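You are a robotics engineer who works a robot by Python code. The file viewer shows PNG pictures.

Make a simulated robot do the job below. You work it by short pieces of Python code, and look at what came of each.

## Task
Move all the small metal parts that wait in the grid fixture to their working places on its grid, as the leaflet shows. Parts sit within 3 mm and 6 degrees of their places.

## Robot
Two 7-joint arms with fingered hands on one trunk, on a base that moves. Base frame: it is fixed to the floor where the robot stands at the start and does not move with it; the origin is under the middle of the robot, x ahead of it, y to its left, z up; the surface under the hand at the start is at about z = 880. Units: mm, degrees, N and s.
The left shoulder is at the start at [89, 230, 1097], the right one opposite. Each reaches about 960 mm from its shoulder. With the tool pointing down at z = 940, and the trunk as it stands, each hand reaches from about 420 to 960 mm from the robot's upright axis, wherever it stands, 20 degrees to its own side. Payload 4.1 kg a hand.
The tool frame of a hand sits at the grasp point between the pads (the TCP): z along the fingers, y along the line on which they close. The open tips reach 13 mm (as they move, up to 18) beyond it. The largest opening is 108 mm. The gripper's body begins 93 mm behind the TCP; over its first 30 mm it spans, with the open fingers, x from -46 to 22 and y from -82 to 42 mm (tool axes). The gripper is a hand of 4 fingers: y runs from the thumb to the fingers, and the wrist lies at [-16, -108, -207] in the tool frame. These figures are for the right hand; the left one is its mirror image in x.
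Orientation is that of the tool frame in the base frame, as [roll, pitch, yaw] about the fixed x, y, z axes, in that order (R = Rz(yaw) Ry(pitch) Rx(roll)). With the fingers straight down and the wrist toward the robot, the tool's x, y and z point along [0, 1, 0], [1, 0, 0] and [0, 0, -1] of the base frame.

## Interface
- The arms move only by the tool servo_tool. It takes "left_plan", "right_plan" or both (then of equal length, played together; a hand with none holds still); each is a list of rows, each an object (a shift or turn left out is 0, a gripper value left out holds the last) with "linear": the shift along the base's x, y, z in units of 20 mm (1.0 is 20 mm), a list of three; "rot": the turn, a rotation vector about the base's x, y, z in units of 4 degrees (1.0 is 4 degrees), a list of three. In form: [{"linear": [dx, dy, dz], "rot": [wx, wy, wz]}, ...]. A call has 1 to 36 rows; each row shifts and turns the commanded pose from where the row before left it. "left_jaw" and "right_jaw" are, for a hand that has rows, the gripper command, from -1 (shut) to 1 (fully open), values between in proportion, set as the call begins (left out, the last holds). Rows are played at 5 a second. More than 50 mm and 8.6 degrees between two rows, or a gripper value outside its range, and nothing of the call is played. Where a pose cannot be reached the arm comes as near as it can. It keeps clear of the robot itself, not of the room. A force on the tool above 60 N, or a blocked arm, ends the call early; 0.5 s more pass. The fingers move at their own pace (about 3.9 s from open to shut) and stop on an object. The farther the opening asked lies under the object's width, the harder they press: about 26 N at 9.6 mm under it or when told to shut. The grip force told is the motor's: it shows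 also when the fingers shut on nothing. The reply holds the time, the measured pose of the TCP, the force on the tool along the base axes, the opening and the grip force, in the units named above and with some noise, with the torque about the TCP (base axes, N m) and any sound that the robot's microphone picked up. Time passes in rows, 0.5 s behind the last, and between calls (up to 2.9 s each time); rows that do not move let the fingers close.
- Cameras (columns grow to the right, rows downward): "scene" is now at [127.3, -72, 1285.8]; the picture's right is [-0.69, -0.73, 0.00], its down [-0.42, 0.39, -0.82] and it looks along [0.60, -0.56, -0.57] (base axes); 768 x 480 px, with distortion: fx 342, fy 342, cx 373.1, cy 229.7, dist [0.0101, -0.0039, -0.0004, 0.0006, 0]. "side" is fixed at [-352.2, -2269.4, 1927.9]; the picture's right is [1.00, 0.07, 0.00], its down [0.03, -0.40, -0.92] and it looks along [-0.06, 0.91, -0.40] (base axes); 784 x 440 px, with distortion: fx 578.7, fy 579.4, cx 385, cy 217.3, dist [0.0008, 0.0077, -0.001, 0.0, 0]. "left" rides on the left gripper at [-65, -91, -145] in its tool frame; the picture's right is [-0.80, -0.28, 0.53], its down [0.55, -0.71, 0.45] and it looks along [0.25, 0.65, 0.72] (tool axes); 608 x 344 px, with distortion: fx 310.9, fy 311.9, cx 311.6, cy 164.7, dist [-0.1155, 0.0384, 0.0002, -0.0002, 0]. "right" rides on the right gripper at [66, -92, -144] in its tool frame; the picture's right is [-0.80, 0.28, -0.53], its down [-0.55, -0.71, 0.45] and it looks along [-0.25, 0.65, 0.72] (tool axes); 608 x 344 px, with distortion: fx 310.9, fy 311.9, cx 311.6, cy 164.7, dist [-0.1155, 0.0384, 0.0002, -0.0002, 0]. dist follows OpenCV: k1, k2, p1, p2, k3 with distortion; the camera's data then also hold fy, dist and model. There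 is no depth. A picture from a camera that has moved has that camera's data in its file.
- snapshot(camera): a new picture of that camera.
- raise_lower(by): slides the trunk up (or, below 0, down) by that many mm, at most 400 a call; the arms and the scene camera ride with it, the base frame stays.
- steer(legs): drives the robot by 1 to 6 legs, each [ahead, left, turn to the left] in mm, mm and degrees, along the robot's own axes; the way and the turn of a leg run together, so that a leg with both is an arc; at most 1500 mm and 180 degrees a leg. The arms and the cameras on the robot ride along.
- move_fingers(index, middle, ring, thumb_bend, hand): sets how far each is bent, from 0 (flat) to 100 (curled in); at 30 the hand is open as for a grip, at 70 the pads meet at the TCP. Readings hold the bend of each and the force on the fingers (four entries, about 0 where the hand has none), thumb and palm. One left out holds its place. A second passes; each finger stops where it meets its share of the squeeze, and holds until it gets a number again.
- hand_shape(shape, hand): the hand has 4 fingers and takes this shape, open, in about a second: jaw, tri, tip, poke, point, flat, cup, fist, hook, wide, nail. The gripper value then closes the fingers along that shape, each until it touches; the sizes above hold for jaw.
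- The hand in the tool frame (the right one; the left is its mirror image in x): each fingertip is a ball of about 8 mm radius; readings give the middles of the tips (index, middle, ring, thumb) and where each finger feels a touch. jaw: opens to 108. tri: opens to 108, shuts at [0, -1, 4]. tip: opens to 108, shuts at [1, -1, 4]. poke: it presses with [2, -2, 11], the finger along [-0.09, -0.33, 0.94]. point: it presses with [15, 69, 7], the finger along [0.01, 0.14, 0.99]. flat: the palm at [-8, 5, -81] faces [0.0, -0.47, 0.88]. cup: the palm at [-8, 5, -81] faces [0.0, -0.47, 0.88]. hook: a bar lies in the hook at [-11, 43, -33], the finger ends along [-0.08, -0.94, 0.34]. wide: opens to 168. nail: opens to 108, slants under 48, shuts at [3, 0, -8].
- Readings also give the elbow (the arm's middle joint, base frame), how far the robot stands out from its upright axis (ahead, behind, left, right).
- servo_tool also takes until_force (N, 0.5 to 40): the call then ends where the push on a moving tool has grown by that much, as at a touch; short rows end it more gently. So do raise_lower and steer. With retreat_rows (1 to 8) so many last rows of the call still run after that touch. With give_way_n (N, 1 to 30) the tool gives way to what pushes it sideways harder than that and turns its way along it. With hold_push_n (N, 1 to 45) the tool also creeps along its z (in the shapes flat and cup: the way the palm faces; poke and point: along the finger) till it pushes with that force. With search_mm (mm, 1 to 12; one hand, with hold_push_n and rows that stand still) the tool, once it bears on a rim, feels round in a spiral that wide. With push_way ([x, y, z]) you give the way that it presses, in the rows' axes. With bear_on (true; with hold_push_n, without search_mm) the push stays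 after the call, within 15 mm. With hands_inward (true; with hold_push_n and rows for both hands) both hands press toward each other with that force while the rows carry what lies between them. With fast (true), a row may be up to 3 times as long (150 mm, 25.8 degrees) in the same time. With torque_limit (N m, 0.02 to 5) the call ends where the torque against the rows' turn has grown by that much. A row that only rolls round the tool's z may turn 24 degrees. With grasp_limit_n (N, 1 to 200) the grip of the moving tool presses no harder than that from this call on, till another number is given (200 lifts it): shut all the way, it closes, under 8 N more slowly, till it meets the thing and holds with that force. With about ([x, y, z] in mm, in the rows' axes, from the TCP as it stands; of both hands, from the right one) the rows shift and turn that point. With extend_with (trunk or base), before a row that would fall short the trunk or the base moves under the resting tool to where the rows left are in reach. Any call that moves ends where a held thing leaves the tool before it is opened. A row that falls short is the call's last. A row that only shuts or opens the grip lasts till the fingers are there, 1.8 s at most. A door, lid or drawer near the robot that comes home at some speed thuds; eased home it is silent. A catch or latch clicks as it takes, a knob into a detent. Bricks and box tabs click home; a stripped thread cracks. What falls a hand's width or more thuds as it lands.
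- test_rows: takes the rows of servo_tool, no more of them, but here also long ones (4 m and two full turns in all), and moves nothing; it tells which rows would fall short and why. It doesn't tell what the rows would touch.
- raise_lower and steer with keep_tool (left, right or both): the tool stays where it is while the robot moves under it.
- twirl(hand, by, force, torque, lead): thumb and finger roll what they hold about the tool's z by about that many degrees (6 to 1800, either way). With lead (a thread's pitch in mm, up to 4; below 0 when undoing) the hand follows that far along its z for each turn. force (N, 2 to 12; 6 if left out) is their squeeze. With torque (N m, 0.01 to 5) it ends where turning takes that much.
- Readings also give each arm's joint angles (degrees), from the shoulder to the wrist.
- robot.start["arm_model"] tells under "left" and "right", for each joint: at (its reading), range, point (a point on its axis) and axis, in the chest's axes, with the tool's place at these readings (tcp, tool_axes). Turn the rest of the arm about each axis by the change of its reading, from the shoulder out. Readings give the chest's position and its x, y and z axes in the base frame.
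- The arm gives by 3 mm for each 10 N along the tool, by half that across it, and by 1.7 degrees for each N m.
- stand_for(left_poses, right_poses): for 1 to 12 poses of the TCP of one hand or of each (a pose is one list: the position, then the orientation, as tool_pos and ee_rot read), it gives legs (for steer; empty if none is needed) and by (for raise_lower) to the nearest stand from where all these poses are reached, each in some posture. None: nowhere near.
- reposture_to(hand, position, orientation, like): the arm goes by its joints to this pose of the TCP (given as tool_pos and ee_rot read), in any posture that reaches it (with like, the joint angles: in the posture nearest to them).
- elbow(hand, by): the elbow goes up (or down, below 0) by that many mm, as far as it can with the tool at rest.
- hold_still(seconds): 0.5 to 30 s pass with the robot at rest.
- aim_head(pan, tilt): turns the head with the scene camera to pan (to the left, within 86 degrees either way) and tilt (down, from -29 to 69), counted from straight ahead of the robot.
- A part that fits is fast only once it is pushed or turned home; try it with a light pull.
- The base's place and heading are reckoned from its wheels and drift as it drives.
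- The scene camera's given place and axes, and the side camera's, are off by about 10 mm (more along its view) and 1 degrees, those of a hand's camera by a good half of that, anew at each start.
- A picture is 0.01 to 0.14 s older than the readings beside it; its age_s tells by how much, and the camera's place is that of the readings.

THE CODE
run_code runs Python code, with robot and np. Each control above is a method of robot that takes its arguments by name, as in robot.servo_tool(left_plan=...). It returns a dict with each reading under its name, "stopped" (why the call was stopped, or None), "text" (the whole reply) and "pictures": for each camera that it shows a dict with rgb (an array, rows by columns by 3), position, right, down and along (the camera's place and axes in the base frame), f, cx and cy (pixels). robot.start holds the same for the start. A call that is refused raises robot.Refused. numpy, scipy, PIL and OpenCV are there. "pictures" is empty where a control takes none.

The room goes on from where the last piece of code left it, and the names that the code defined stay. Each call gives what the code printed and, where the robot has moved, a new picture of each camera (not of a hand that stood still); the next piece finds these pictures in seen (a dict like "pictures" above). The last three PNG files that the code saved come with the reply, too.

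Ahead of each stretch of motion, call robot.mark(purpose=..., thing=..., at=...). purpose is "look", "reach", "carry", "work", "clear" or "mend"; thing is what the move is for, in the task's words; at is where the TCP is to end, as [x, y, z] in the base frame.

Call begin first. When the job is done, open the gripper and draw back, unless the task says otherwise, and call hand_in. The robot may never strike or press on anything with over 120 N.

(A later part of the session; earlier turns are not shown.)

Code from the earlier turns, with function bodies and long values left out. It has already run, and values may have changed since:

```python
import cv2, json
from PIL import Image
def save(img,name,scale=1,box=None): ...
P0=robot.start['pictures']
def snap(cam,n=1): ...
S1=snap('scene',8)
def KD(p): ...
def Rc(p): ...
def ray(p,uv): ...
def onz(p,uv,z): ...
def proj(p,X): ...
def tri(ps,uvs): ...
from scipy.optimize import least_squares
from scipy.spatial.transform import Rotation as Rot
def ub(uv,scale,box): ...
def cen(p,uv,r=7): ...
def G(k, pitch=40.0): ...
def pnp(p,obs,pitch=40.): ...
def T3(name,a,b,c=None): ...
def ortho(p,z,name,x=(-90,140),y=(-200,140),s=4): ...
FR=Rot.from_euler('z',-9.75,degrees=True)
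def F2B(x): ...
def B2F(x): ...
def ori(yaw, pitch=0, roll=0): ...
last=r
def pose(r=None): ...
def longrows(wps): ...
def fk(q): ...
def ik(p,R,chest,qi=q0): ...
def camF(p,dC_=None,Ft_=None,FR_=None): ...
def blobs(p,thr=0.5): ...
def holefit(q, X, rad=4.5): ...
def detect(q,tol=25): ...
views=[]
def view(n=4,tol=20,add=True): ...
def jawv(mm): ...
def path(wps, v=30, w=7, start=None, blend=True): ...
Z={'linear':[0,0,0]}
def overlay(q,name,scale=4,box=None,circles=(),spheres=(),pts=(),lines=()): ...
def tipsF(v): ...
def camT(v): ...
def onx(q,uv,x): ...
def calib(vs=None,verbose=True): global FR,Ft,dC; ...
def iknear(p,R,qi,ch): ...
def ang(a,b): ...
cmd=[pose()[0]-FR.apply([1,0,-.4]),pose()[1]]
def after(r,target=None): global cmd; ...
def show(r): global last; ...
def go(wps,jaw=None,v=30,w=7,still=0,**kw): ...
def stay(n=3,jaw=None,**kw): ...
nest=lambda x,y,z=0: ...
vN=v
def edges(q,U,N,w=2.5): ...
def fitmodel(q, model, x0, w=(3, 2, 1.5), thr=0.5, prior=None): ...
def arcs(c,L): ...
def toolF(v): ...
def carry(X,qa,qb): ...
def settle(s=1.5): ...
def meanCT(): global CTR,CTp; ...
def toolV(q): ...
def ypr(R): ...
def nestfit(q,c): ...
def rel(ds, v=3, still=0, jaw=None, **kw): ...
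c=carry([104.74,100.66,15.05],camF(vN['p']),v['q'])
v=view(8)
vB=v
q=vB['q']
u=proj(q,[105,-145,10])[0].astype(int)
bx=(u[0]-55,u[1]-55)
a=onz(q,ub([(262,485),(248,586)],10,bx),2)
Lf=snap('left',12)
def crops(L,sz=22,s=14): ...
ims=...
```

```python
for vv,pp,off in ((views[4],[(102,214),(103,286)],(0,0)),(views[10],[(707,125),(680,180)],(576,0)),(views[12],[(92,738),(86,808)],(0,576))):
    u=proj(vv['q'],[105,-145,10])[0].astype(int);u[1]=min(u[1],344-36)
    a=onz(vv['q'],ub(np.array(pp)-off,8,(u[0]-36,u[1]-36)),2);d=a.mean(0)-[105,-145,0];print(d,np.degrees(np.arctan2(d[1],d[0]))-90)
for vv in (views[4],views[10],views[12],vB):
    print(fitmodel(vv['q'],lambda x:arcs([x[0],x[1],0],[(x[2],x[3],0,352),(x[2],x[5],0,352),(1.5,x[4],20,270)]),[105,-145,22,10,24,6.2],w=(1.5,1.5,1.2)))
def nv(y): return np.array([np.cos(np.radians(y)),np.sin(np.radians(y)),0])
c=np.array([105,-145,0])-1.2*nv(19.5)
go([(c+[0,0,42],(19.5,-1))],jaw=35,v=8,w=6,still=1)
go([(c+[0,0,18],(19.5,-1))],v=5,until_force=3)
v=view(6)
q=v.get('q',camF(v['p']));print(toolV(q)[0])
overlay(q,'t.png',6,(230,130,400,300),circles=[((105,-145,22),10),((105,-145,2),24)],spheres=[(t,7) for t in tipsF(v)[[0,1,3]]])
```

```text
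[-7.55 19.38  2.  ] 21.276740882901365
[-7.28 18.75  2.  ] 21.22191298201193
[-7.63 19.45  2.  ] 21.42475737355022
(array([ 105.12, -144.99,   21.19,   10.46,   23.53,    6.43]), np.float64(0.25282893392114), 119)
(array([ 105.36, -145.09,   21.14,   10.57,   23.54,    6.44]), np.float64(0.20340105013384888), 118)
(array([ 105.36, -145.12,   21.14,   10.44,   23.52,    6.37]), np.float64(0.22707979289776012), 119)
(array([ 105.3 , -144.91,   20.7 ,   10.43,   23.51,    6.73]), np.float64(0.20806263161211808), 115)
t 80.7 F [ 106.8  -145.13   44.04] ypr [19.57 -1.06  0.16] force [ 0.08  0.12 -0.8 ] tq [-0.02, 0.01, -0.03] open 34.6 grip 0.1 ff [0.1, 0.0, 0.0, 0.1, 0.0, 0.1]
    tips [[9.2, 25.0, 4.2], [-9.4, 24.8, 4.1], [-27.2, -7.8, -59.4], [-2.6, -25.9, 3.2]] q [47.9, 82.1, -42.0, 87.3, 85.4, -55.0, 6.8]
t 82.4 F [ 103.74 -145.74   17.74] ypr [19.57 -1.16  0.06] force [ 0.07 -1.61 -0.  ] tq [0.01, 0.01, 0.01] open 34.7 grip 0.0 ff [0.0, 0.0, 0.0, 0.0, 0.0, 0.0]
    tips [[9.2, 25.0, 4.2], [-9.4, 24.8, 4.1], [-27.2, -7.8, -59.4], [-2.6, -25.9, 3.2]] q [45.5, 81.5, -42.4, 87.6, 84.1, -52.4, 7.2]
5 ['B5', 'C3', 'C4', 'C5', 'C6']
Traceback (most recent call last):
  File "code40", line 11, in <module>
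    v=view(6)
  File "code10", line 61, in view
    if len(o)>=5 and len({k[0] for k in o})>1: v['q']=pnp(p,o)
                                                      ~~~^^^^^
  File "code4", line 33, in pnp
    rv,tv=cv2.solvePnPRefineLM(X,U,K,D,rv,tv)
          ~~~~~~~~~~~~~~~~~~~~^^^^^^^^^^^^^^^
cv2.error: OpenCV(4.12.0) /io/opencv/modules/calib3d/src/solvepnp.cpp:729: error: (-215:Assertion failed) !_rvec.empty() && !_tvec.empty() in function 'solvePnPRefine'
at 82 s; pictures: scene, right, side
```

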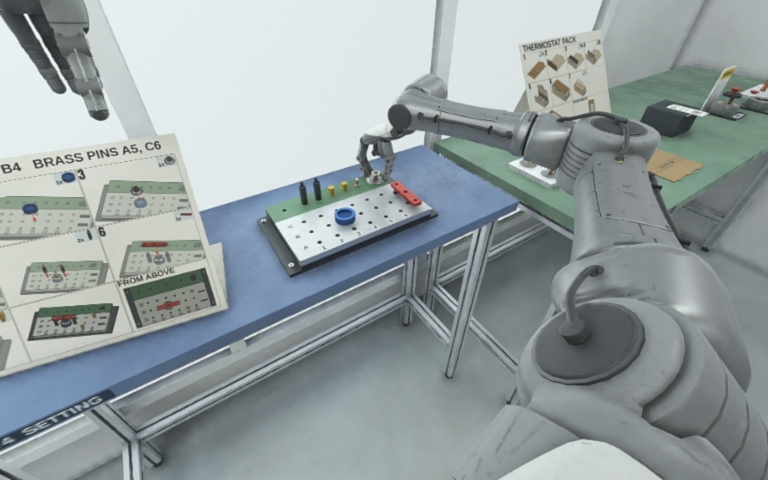

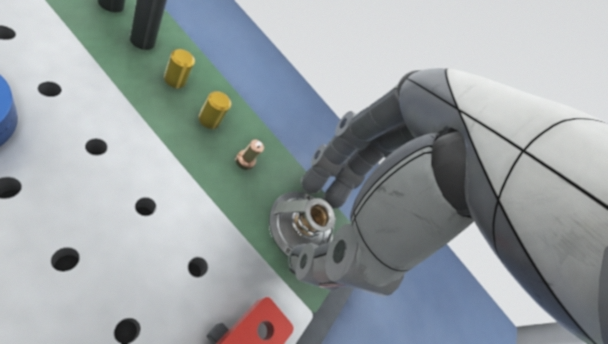

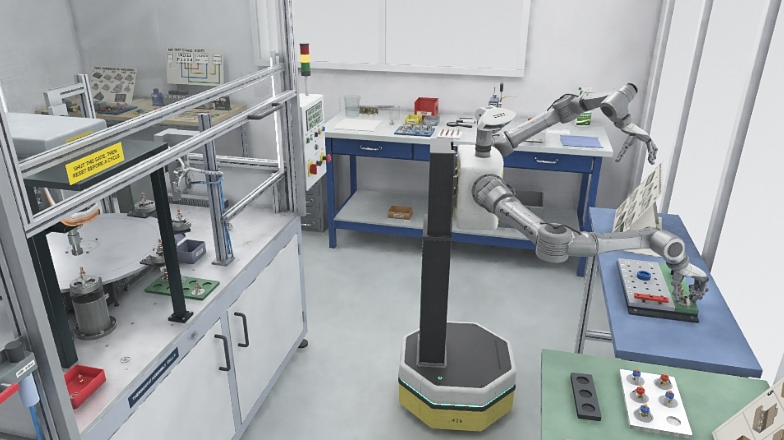

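```python
EX={'N':(105,100),'P1':(105,50),'P2':(105,15),'Y1':(105,-20),'Y2':(105,-55)}
def G(k,pitch=40.):
    if k in EX: return np.array([*EX[k],0.])
    return np.array([('ABC'.index(k[0])-1)*pitch,-(int(k[1])-3)*pitch,0.])
ALL=[a+str(i) for a in 'ABC' for i in range(1,7)]+['N']
def camFromTool(p,tp,tR):
    q=dict(p);q['position']=tp+tR.apply(CTp);q['right'],q['down'],q['along']=(tR*CTR).as_matrix().T;return q
def view(n=6,tol=10,add=True):
    p=snap('right',n);a,Ra=toolV(camF(p));b,Rb=pose();b=B2F(b);Rb=FR.inv()*Rb
    t0=.4*a+.6*b;R0_=Rot.concatenate([Ra,Rb]).mean()
    q=camFromTool(p,t0,R0_);o=detect(q,tol);ks=list(o)
    def mk(x): return camFromTool(p,t0+x[:3],Rot.from_rotvec(x[3:],degrees=True)*R0_)
    def f(x):
        e=((proj(mk(x),[G(k) for k in ks])-[o[k] for k in ks])/.1).ravel() if ks else []
        return np.r_[e,x[:3]/.5,x[3:]/.09]
    s=least_squares(f,np.zeros(6),loss='soft_l1');q=mk(s.x)
    v=dict(p=p,o=o,tool=pose(),tips=np.array(last['right_fingertips']),q=q)
    v['t'],v['R']=toolV(q)
    print(len(o),ks,'tool by vision',v['t'],ypr(v['R']),'corr',s.x[:3],'rms px',round(float(np.sqrt(np.mean(s.fun[:-6]**2))*.1),2) if ks else None)
    if add: views2.append(v)
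    return v
views2=[]
def tipsF(v): return v['t']+v['R'].apply(v['tips'])
v=view()
stay(4,jaw=0,grasp_limit_n=10)
v=view();vT=v
def thermo(c): return [(np.array(c)+[0,0,21.2],10.5),(np.array(c)+[0,0,21.2],6.4),(np.array(c)+[0,0,1.5],23.5)]
overlay(v['q'],'t.png',6,(230,130,400,300),circles=thermo([105.2,-145,0]),spheres=[(t,7) for t in tipsF(v)[[0,1,3]]])
```

```text
5 ['B5', 'C3', 'C4', 'C5', 'C6'] tool by vision [ 103.56 -145.85   17.64] [19.51 -1.12  0.2 ] corr [-0.24 -0.29  0.  ] rms px 0.08
t 84.9 F [ 104.16 -145.26   17.74] ypr [19.57 -1.26  0.16] force [0.71 0.85 0.21] tq [0.04, -0.03, 0.0] open 11.3 grip 9.8 ff [6.3, 5.3, 0.0, 0.1, 8.5, 0.0]
    right_touch : [[7.5, 5.9, 4.8], [-7.0, 7.1, 3.0], None, [-1.0, -10.2, 0.6]]
    tips [[10.4, 9.0, 3.9], [-9.9, 12.2, 4.6], [-27.5, -5.6, -71.0], [0.3, -15.0, 1.0]] q [45.4, 81.5, -42.4, 87.7, 84.1, -52.3, 7.3]
5 ['B5', 'C3', 'C4', 'C5', 'C6'] tool by vision [ 103.89 -145.39   17.61] [19.48 -1.21  0.25] corr [-0.28 -0.28 -0.03] rms px 0.07
at 85 s; pictures: scene, right, side, t.png
```

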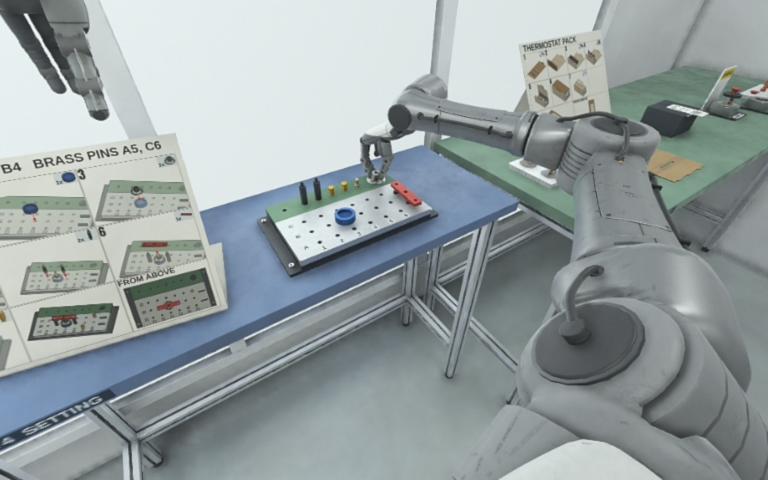

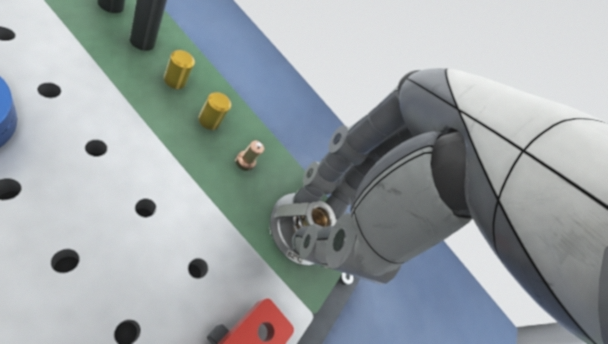

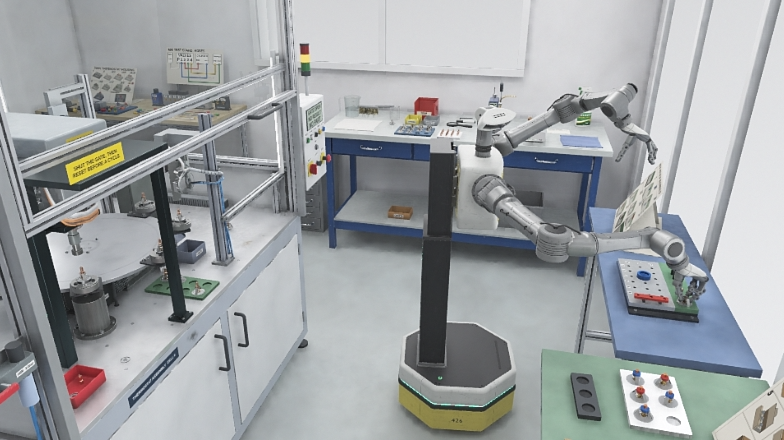

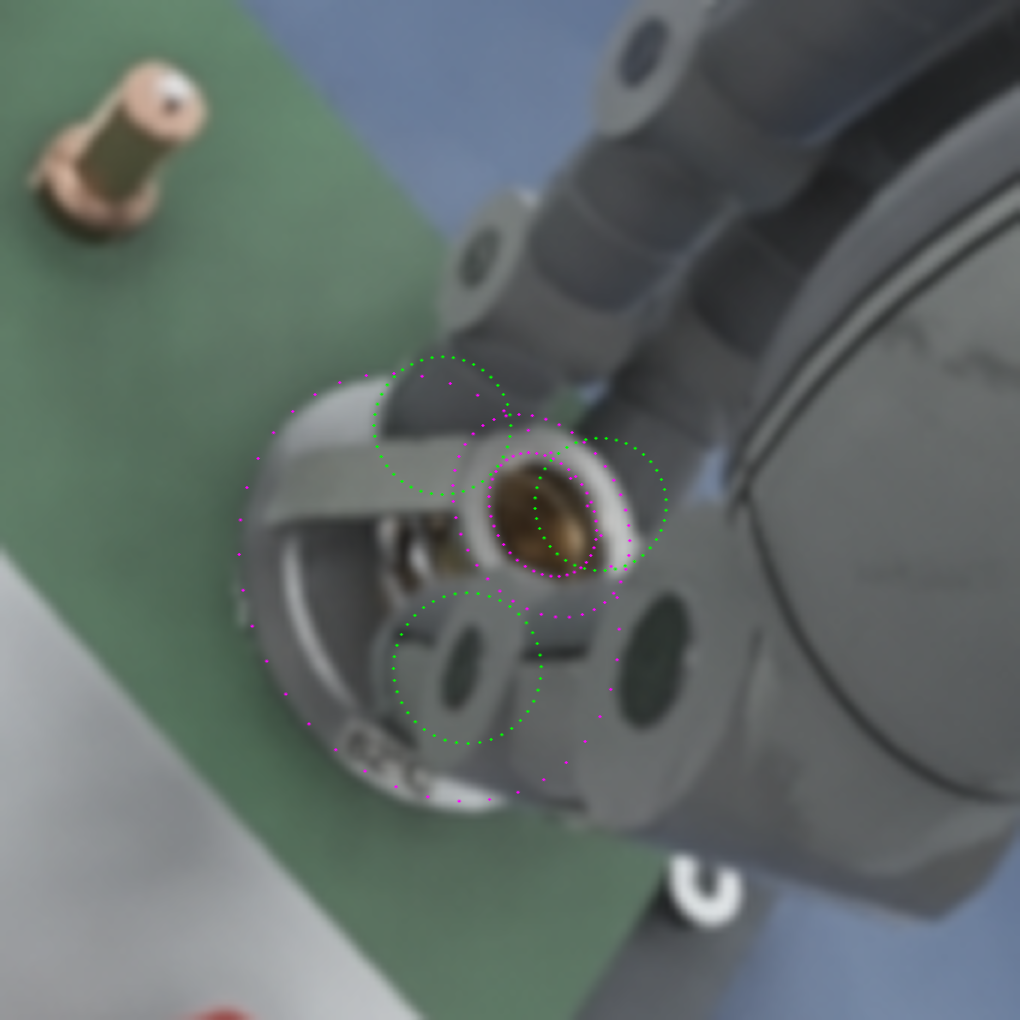

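```python
robot.mark(purpose="carry",thing="steel thermostat body into the nest",at=F2B([-1,0,33]).tolist())
rel([[0,0,26]],v=5,until_force=8)
v=view()
c=carry([104.5,-145.5,0],vT['q'],v['q'])
overlay(v['q'],'t.png',6,(230,130,400,300),circles=thermo(c))
S=snap('scene',6);save(S,'s.png',12,(335,130,425,210))
sd=snap('side',6);save(sd,'side.png',12,(645,250,725,325))
```

```text
t 86.8 F [ 103.34 -146.84   42.64] ypr [19.57 -1.16  0.06] force [ 0.31  0.56 -1.  ] tq [0.02, 0.0, 0.01] open 10.5 grip 10.3 ff [4.3, 5.0, 0.1, 0.1, 8.2, 0.0]
    right_touch : [[7.3, 3.3, 3.2], [-6.9, 6.6, 3.7], None, [-1.1, -10.2, 2.2]]
    tips [[10.4, 8.8, 4.1], [-9.5, 11.7, 4.6], [-26.6, -4.5, -71.2], [0.0, -14.7, 3.1]] q [47.3, 82.4, -41.4, 87.8, 85.4, -55.0, 7.0]
5 ['B5', 'C3', 'C4', 'C5', 'C6'] tool by vision [ 103.09 -146.4    43.4 ] [19.5  -1.12  0.19] corr [ 0.92 -0.13  0.37] rms px 0.07
at 87 s; pictures: scene, right, side, t.png, s.png, side.png
```

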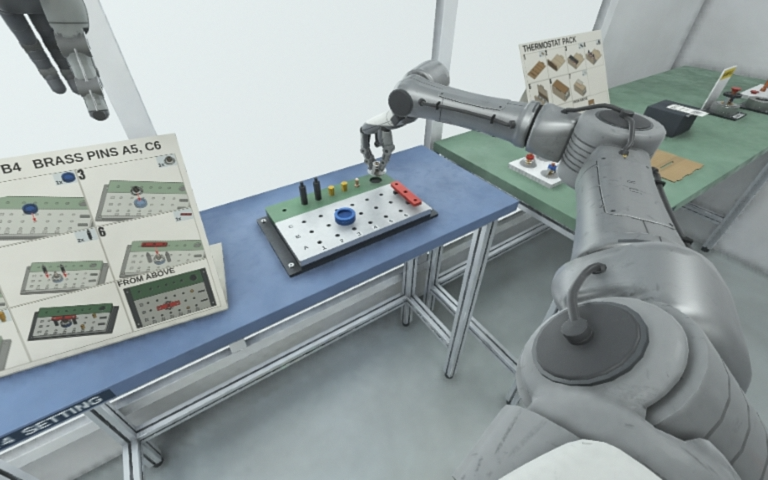

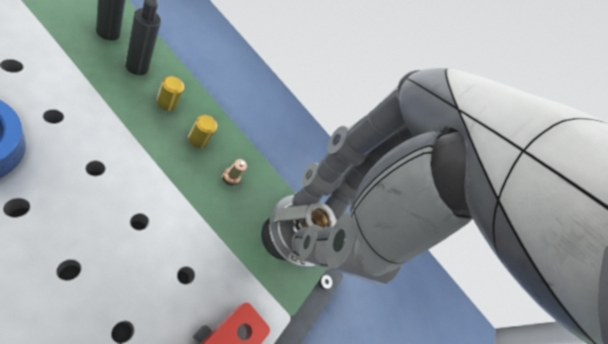

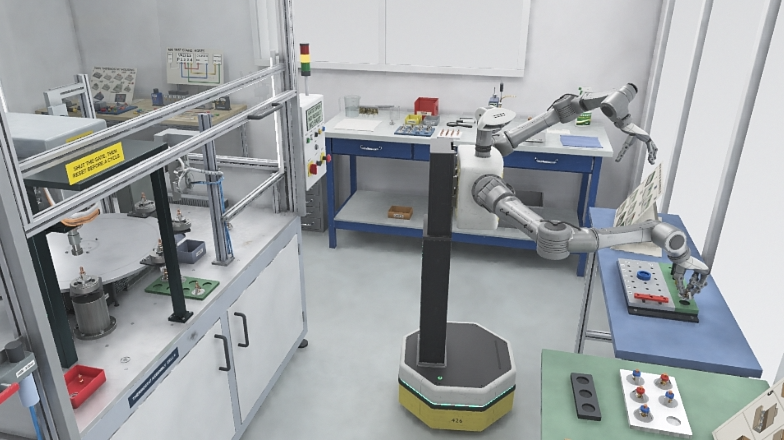

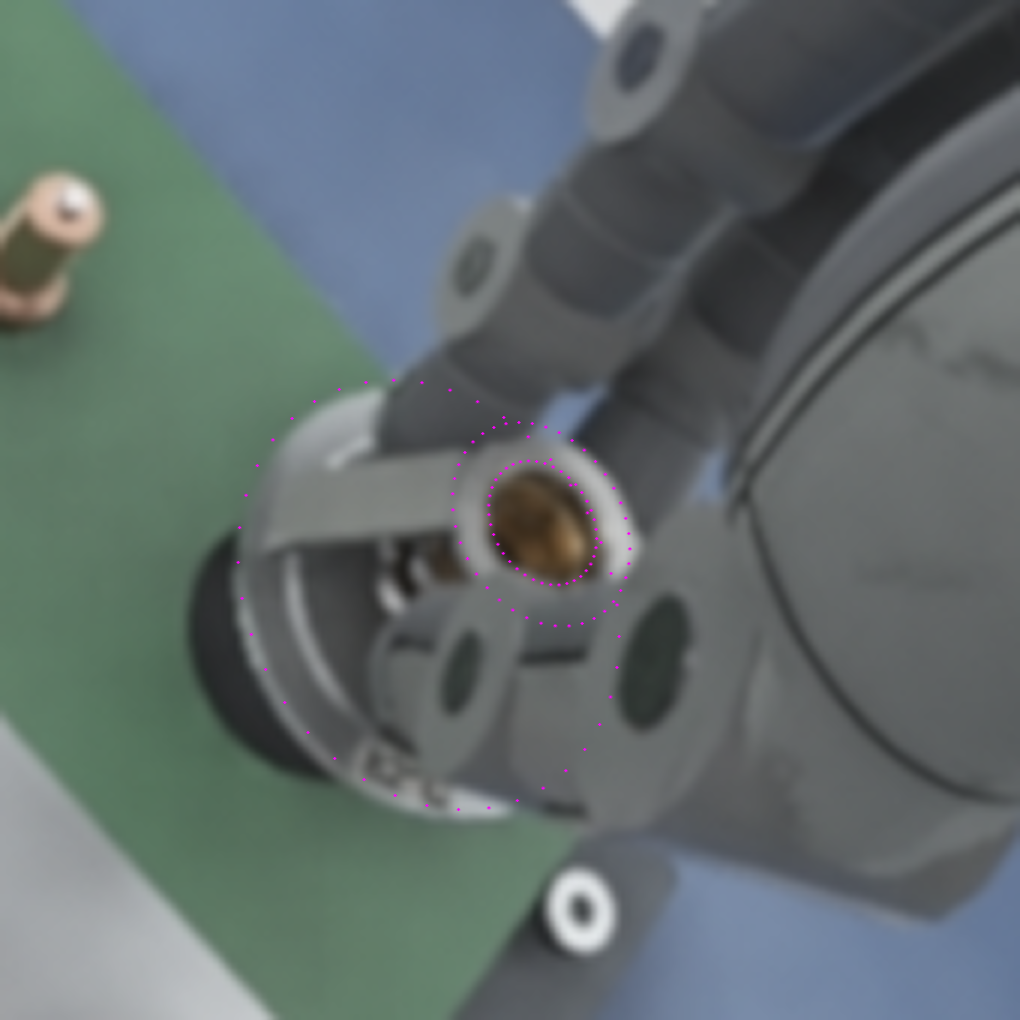

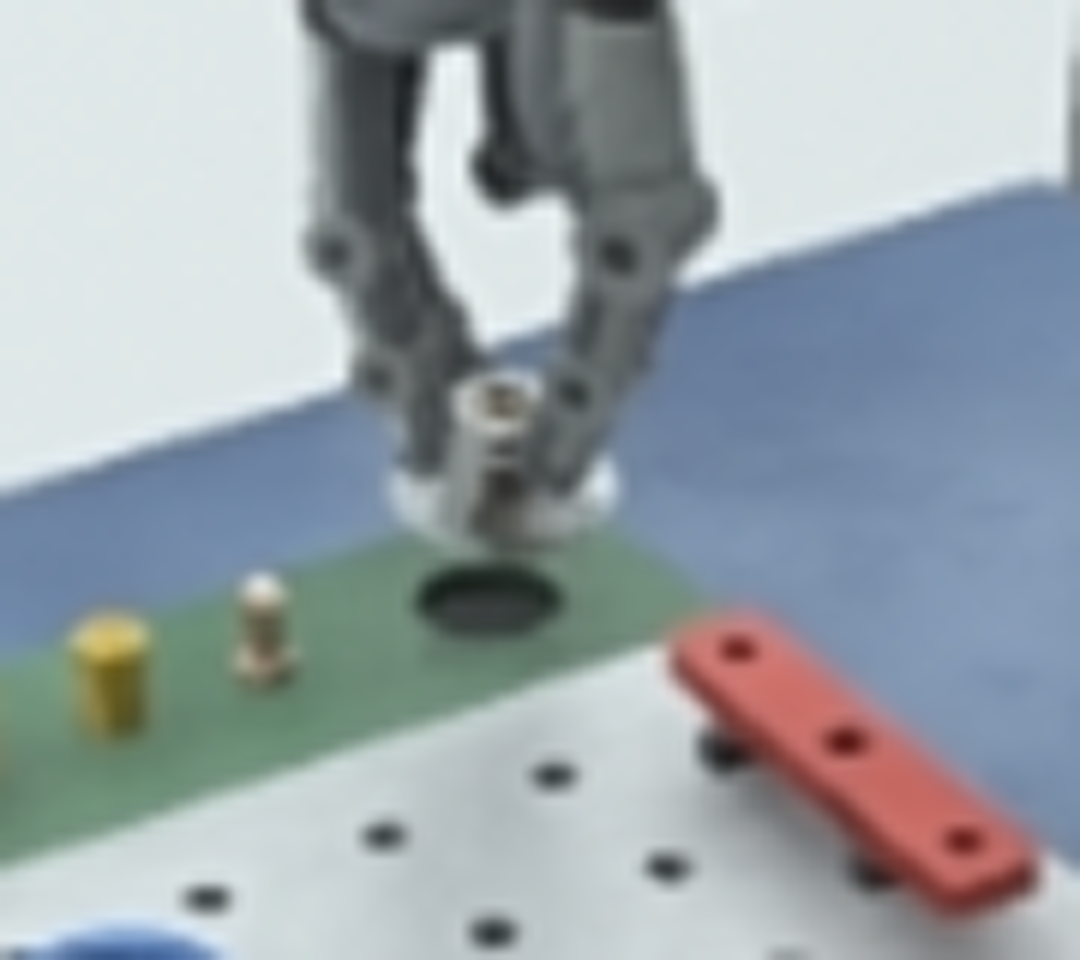

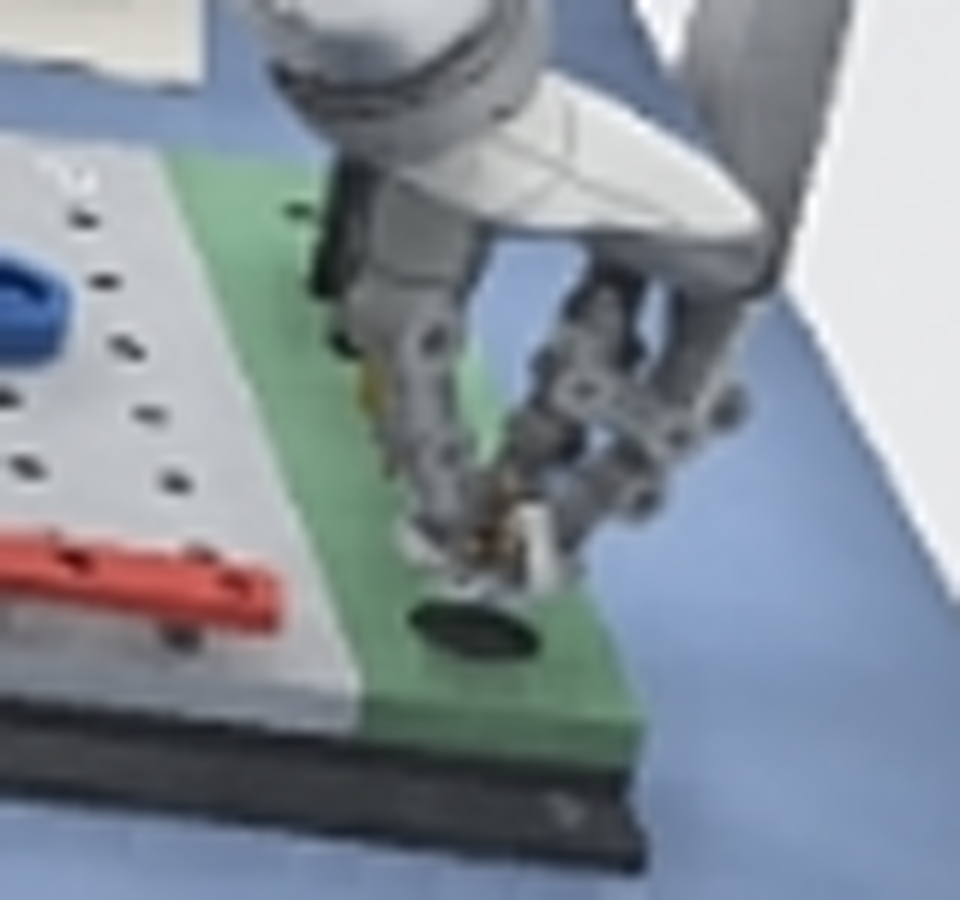

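```python
def tilted(x,L,yaw=0):
    X,X2=arcs([0,0,0],[(a,b,c+yaw,d+yaw) for a,b,c,d in L]);R=Rot.from_rotvec([x[3],x[4],0],degrees=True)
    return R.apply(X)+x[:3],R.apply(X2)+x[:3]
LT=[(1.5,23.5,40,185),(21.2,10.45,-60,50),(21.2,6.5,-60,150)]
def thfit(v,c):
    yaw=ypr(v['R'])[0]
    return fitmodel(v['q'],lambda x:tilted(x,LT,yaw),np.r_[c,0,0],w=(2.5,1.5,1.5),prior=lambda x:[(x[2]-c[2])/.7,x[3]/5,x[4]/5])
print('at pick',thfit(vT,[104.5,-145.5,0]))
x=thfit(v,c+[-.5,-.7,0]);print(x);x=x[0]
a=onz(v['q'],ub([(285,478),(262,550)],6,(230,130)),x[2]+2);d=a.mean(0)-x[:3];by=np.degrees(np.arctan2(d[1],d[0]))-90;print(d,by)
a=onz(vT['q'],ub([(288,450),(266,522)],6,(230,130)),2);d=a.mean(0)-[104.5,-145.5,0];print(d,np.degrees(np.arctan2(d[1],d[0]))-90)
loc=v['R'].inv().apply(x[:3]-v['t']);print('in tool',loc);vL=v;xL=x
```

```text
at pick (array([ 105.57, -145.84,   -0.01,    0.5 ,   -2.61]), np.float64(0.15592950519345772), 56)
(array([ 101.78, -147.52,   28.04,   -1.55,   -2.04]), np.float64(0.26428285666950474), 55)
[-9.6  18.76  2.  ] 27.099206272520547
[-7.36 19.43  2.  ] 20.744147248190686
in tool [-0.66 -1.9  15.32]
at 87 s; pictures: none, as the robot has not moved
```

```python
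def thfit(v,c):
    yaw=ypr(v['R'])[0]
    return fitmodel(v['q'],lambda x:tilted(x,LT,yaw),np.r_[c,0,0],w=(2.5,1.5,1.5),prior=lambda x:[(x[2]-c[2])/.05,x[3]/5,x[4]/5])
x=thfit(v,c+[-.5,-.7,0]);print(x);xL=x[0]
go([([98,-142,56],(18,-1)),([20,-40,58],(-2,0)),([0,0,46],(-6.5,0))],v=22,still=1)
v=view();c=carry(xL[:3],vL['q'],v['q']);print(c)
x=thfit(v,c);print(x);x=x[0]
overlay(v['q'],'t.png',6,(230,130,400,300),circles=thermo(x[:3]),lines=[[x[:3]+[4,20.8,2],x[:3]+[4,10,21]],[x[:3]+[-4,20.8,2],x[:3]+[-4,10,21]]])
```

```text
(array([ 103.87, -147.73,   25.79,   -1.09,   -2.41]), np.float64(0.1869682395254159), 47)
t 89.5 F [ 0.52  1.25 47.56] ypr [-6.33  0.26  0.04] force [-1.02  0.03 -0.6 ] tq [-0.01, -0.01, 0.01] open 10.5 grip 9.9 ff [4.5, 5.7, 0.0, 0.0, 8.8, 0.1]
    right_touch : [[6.4, 4.7, 3.1], [-7.3, 5.8, 3.5], None, [-1.2, -10.4, 2.0]]
    tips [[9.9, 7.4, 3.3], [-9.5, 11.7, 4.6], [-26.6, -4.5, -71.2], [0.8, -15.6, 3.4]] q [46.1, 82.9, -45.2, 124.8, 53.7, -76.0, 72.8]
11 ['A1', 'A2', 'A3', 'A4', 'A5', 'B1', 'B2', 'B6', 'C1', 'C2', 'N'] tool by vision [-0.14  0.54 46.71] [-6.37  0.15  0.05] corr [-0.77 -0.38 -0.05] rms px 0.05
[-0.4  -0.99 29.1 ]
(array([-1.17, -0.67, 29.11, -0.95,  0.95]), np.float64(0.45552720091282833), 55)
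at 90 s; pictures: scene, right, side, t.png
```

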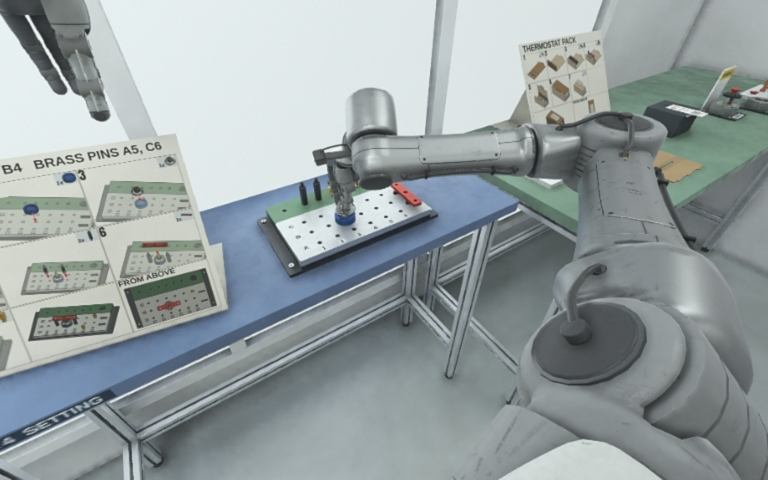

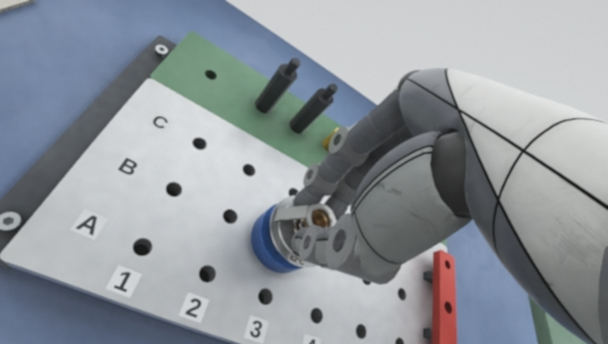

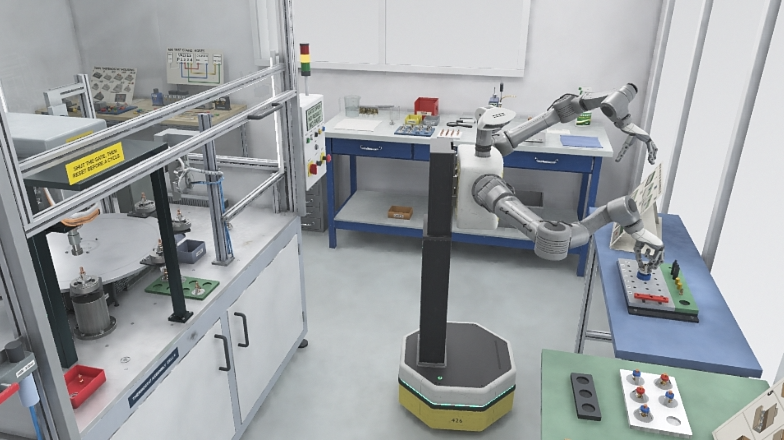

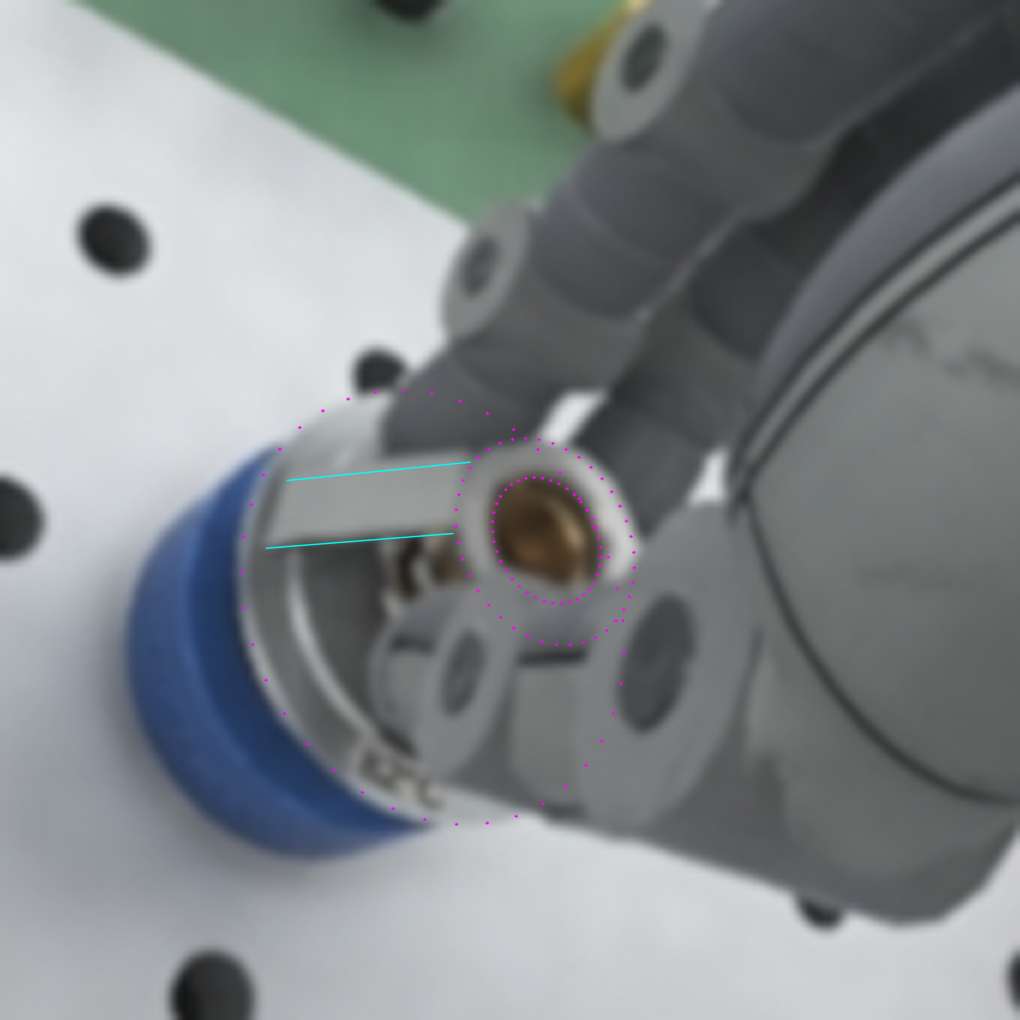

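```python
rel([[.8,.8,-3],[0,0,-14]],v=2,until_force=4)
v=view();c=carry(xL[:3],vL['q'],v['q']);print(c)
x=thfit(v,c);print(x);x=x[0]
overlay(v['q'],'t.png',6,(230,130,400,300),circles=thermo([0,0,15]))
```

```text
t 92.1 F [ 1.22  0.67 33.16] ypr [-6.33  0.16  0.04] force [-0.16 -0.23  1.3 ] tq [0.0, -0.03, -0.02] open 11.1 grip 10.4 ff [4.2, 6.0, 0.0, 0.1, 8.6, 0.0]
    right_touch : [[5.4, 3.6, 4.7], [-8.2, 5.9, 4.4], None, [-1.2, -9.8, 1.7]]
    stopped in row 10 (right hand) : the force on the tool changed by as much as was asked; the commanded pose now lies on the row's line, as far along as the tool got
    tips [[9.9, 8.3, 3.4], [-9.0, 10.3, 3.4], [-26.6, -4.5, -71.2], [0.2, -16.1, 1.8]] q [44.8, 82.0, -45.7, 124.4, 51.8, -75.1, 73.2]
10 ['A1', 'A2', 'A3', 'A4', 'B1', 'B2', 'B6', 'C1', 'C2', 'N'] tool by vision [ 1.18  1.02 32.88] [-6.34  0.12  0.07] corr [-0.15 -0.29 -0.15] rms px 0.05
[ 0.92 -0.5  15.28]
(array([ 1.16, -1.51, 15.27, -3.25, -0.32]), np.float64(0.18338165567274467), 50)
at 92 s; pictures: scene, right, side, t.png
```

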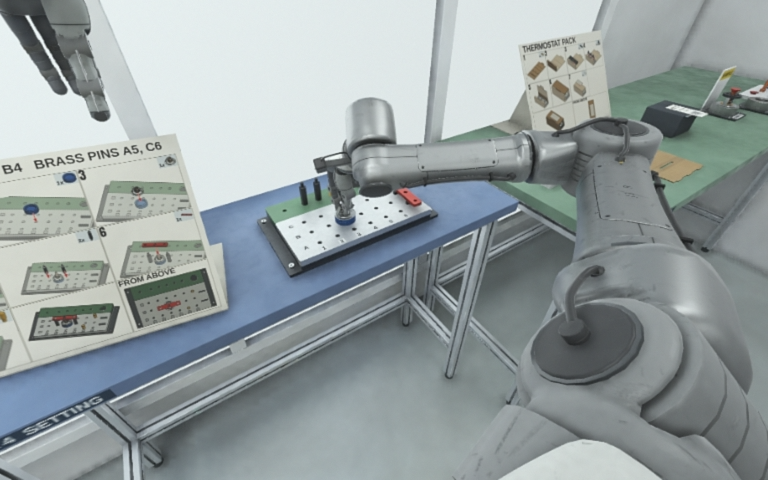

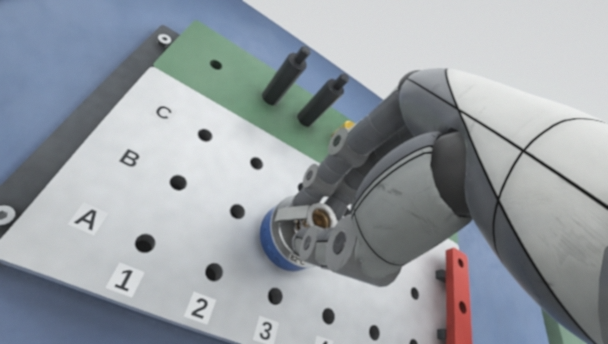

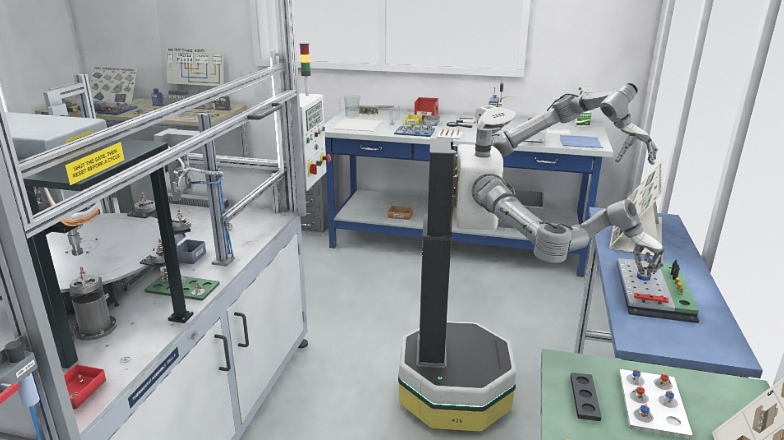

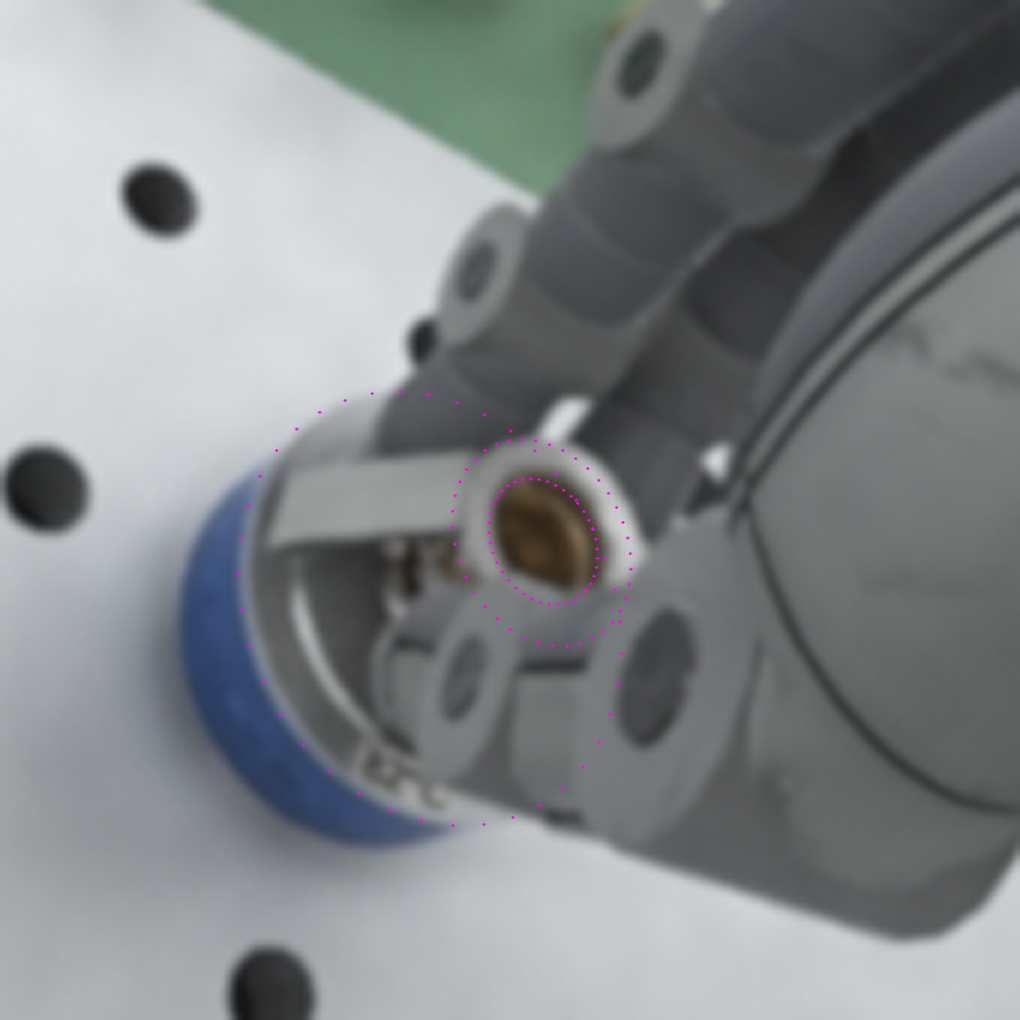

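```python
rel([[-.7,.5,-.6]],v=2)
robot.mark(purpose="clear",thing="steel thermostat body",at=F2B([0,0,65]).tolist())
stay(3,jaw=34)
robot.mark(purpose="reach",thing="copper pin",at=F2B([105,-90,17]).tolist())
go([([0,1,58],(-6,0)),([22,-42,72],(0,0))],v=20,jaw=60)
show(robot.hand_shape(shape='tip',hand='right'))
v=view(8);vTh=v
print(fitmodel(v['q'],lambda x:arcs([x[0],x[1],15],[(21.2,x[2],0,352),(21.2,x[3],0,352)]),[0,0,10.45,6.4],w=(2,1.5,1.2)))
print(fitmodel(v['q'],lambda x:arcs([x[0],x[1],15],[(1.5,x[2],0,352)]),[0,0,23.5],w=(2,1.5,1.2)))
u=proj(v['q'],[0,0,20])[0].astype(int)
overlay(v['q'],'t.png',8,(u[0]-60,u[1]-60,u[0]+60,u[1]+60),circles=thermo([0,0,15])+[((0,0,0),23,(255,255,0))],lines=[[[4,20.8,17],[4,10,36]],[[-4,20.8,17],[-4,10,36]],[[-4,-20.8,17],[-4,-10,36]]])
```

```text
t 92.8 F [ 0.46  0.95 32.96] ypr [-6.33  0.16  0.04] force [ 0.65 -0.2   2.9 ] tq [0.0, -0.03, -0.02] open 10.9 grip 10.7 ff [4.4, 6.6, 0.0, 0.0, 8.2, 0.0]
    right_touch : [[5.0, 4.2, 5.1], [-7.5, 6.7, 2.9], None, [-1.2, -10.1, 1.8]]
    tips [[9.9, 8.3, 3.4], [-9.0, 10.3, 3.4], [-26.6, -4.5, -71.2], [0.2, -16.1, 1.8]] q [44.7, 82.0, -45.7, 124.5, 51.6, -75.1, 73.3]
t 94.5 F [-0.41  0.09 31.96] ypr [-6.33  0.26  0.04] force [ 0.27 -0.18  1.11] tq [0.01, 0.0, 0.0] open 33.1 grip 0.0 ff [0.0, 0.0, 0.0, 0.1, 0.0, 0.0]
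    tips [[10.1, 25.3, 3.8], [-8.9, 25.0, 4.2], [-27.2, -8.6, -60.5], [-2.2, -24.9, 3.4]] q [44.7, 82.0, -45.8, 124.6, 51.6, -75.2, 73.4]
t 95.9 F [ 21.79 -41.38  71.51] ypr [-0.23 -0.04 -0.35] force [-0.23 -0.45 -0.  ] tq [-0.02, 0.01, 0.03] open 56.3 grip 0.0 ff [0.0, 0.1, 0.0, 0.0, 0.0, 0.1]
    tips [[10.0, 37.6, 4.7], [-8.9, 36.6, 4.4], [-27.2, -8.6, -60.5], [-3.9, -37.7, 3.4]] q [45.8, 87.1, -42.2, 118.5, 61.4, -68.4, 58.7]
t 96.8 F [ 21.74 -41.69  71.41] ypr [-0.33 -0.14 -0.35] force [-0.92  0.04  0.  ] tq [0.02, 0.0, 0.01] open 103.7 grip 0.2 ff [0.1, 0.0, 0.0, 0.0, 0.0, 0.0]
    tips [[1.5, 58.6, 4.6], [-10.2, -3.1, -46.4], [-27.2, -8.6, -60.5], [-6.6, -60.8, 2.4]] q [45.8, 87.1, -42.2, 118.5, 61.3, -68.4, 58.9]
13 ['A1', 'A2', 'A3', 'A4', 'B1', 'B2', 'B4', 'C1', 'C2', 'C3', 'C4', 'C5', 'N'] tool by vision [ 21.29 -41.54  71.95] [-0.36 -0.13 -0.35] corr [ 0.02 -0.44  0.35] rms px 0.05
(array([ 0.07,  0.01, 10.37,  7.08]), np.float64(0.30319724582288277), 79)
(array([-0.26, -0.25, 23.57]), np.float64(0.146037401022412), 42)
at 97 s; pictures: scene, right, side, t.png
```

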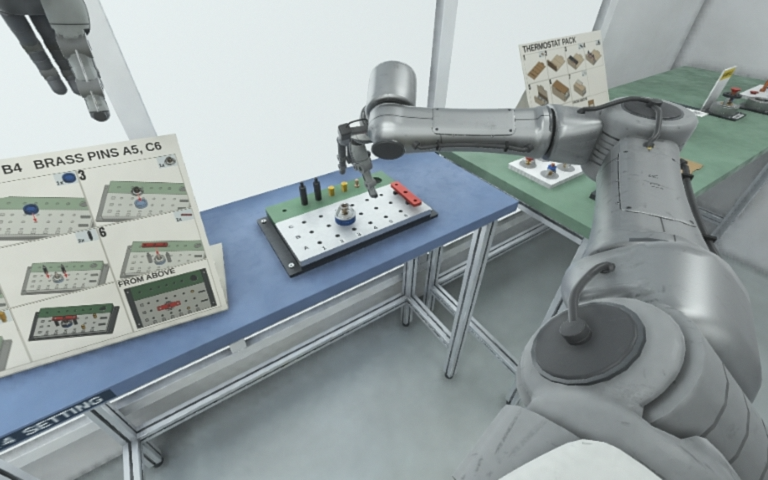

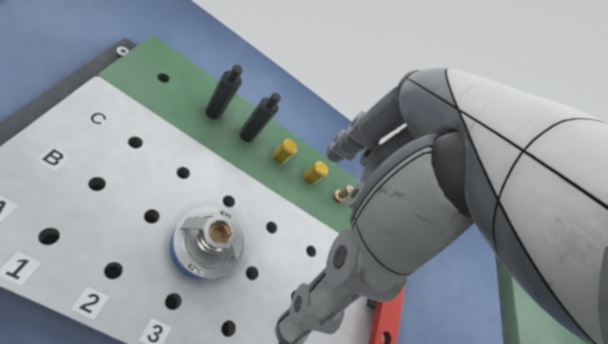

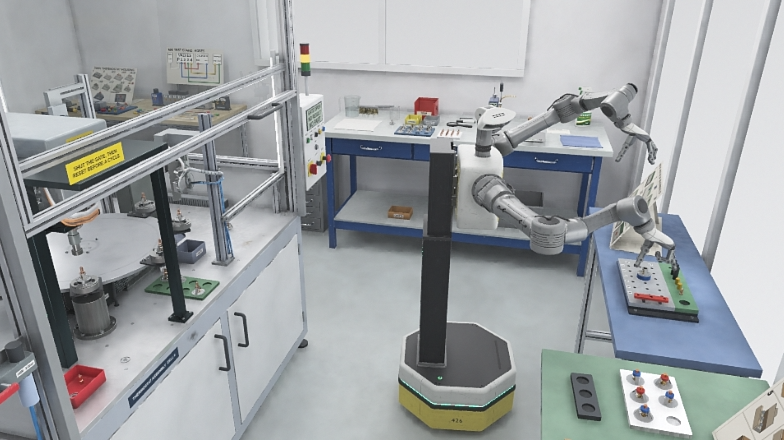

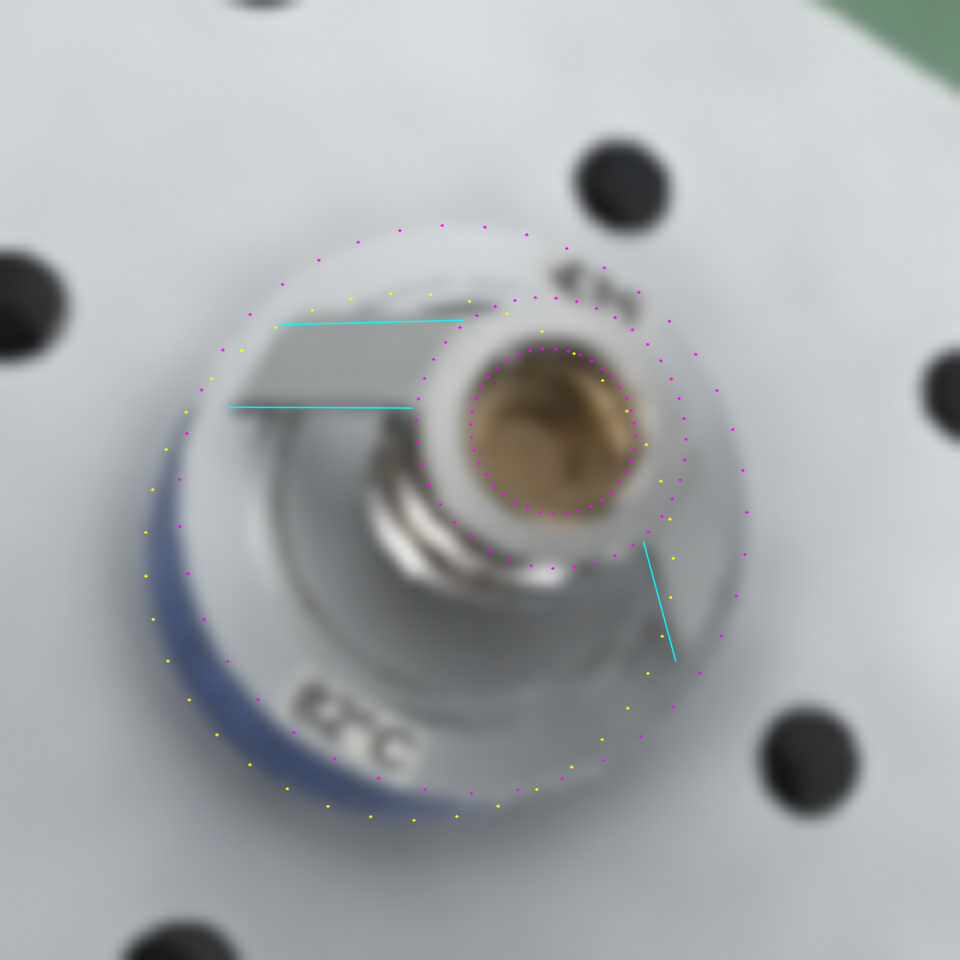

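```python
go([([90,-84,62],(4,-1)),([104.5,-90.5,40],(5,-1))],v=11,jaw=22,still=3)
v=view(8)
def copper(c): return [(np.array(c)+[0,0,20],4),(np.array(c)+[0,0,0],6),(np.array(c)+[0,0,3],6)]
overlay(v['q'],'t.png',6,(230,130,400,300),circles=copper([105,-90,0]),spheres=[(t,7) for t in tipsF(v)[[0,3]]]);print(tipsF(v))
u=proj(vT['q'],[105,-90,10])[0].astype(int)
overlay(vT['q'],'t2.png',16,(u[0]-28,u[1]-28,u[0]+28,u[1]+28),circles=copper([105,-90,0]))
```

```text
t 100.0 F [103.64 -89.66  39.39] ypr [ 4.67 -0.85  0.05] force [-0.01  0.08 -0.35] tq [0.0, 0.0, -0.02] open 21.3 grip 0.1 ff [0.0, 0.0, 0.0, 0.1, 0.0, 0.1]
    tips [[0.4, 18.6, 4.6], [-9.0, -4.3, -50.2], [-28.1, -7.7, -59.0], [-1.1, -19.9, 3.2]] q [47.8, 79.3, -43.9, 97.7, 65.2, -60.2, 38.5]
5 ['C2', 'C3', 'C4', 'C5', 'N'] tool by vision [103.72 -90.09  39.36] [ 4.84 -0.83  0.02] corr [-0.14  0.01 -0.02] rms px 0.07
[[ 122.28  -88.11   35.03]
 [  99.47  -99.49   89.49]
 [  97.57 -118.82   98.24]
 [  84.03  -92.85   35.87]]
at 100 s; pictures: scene, right, side, t.png, t2.png
```

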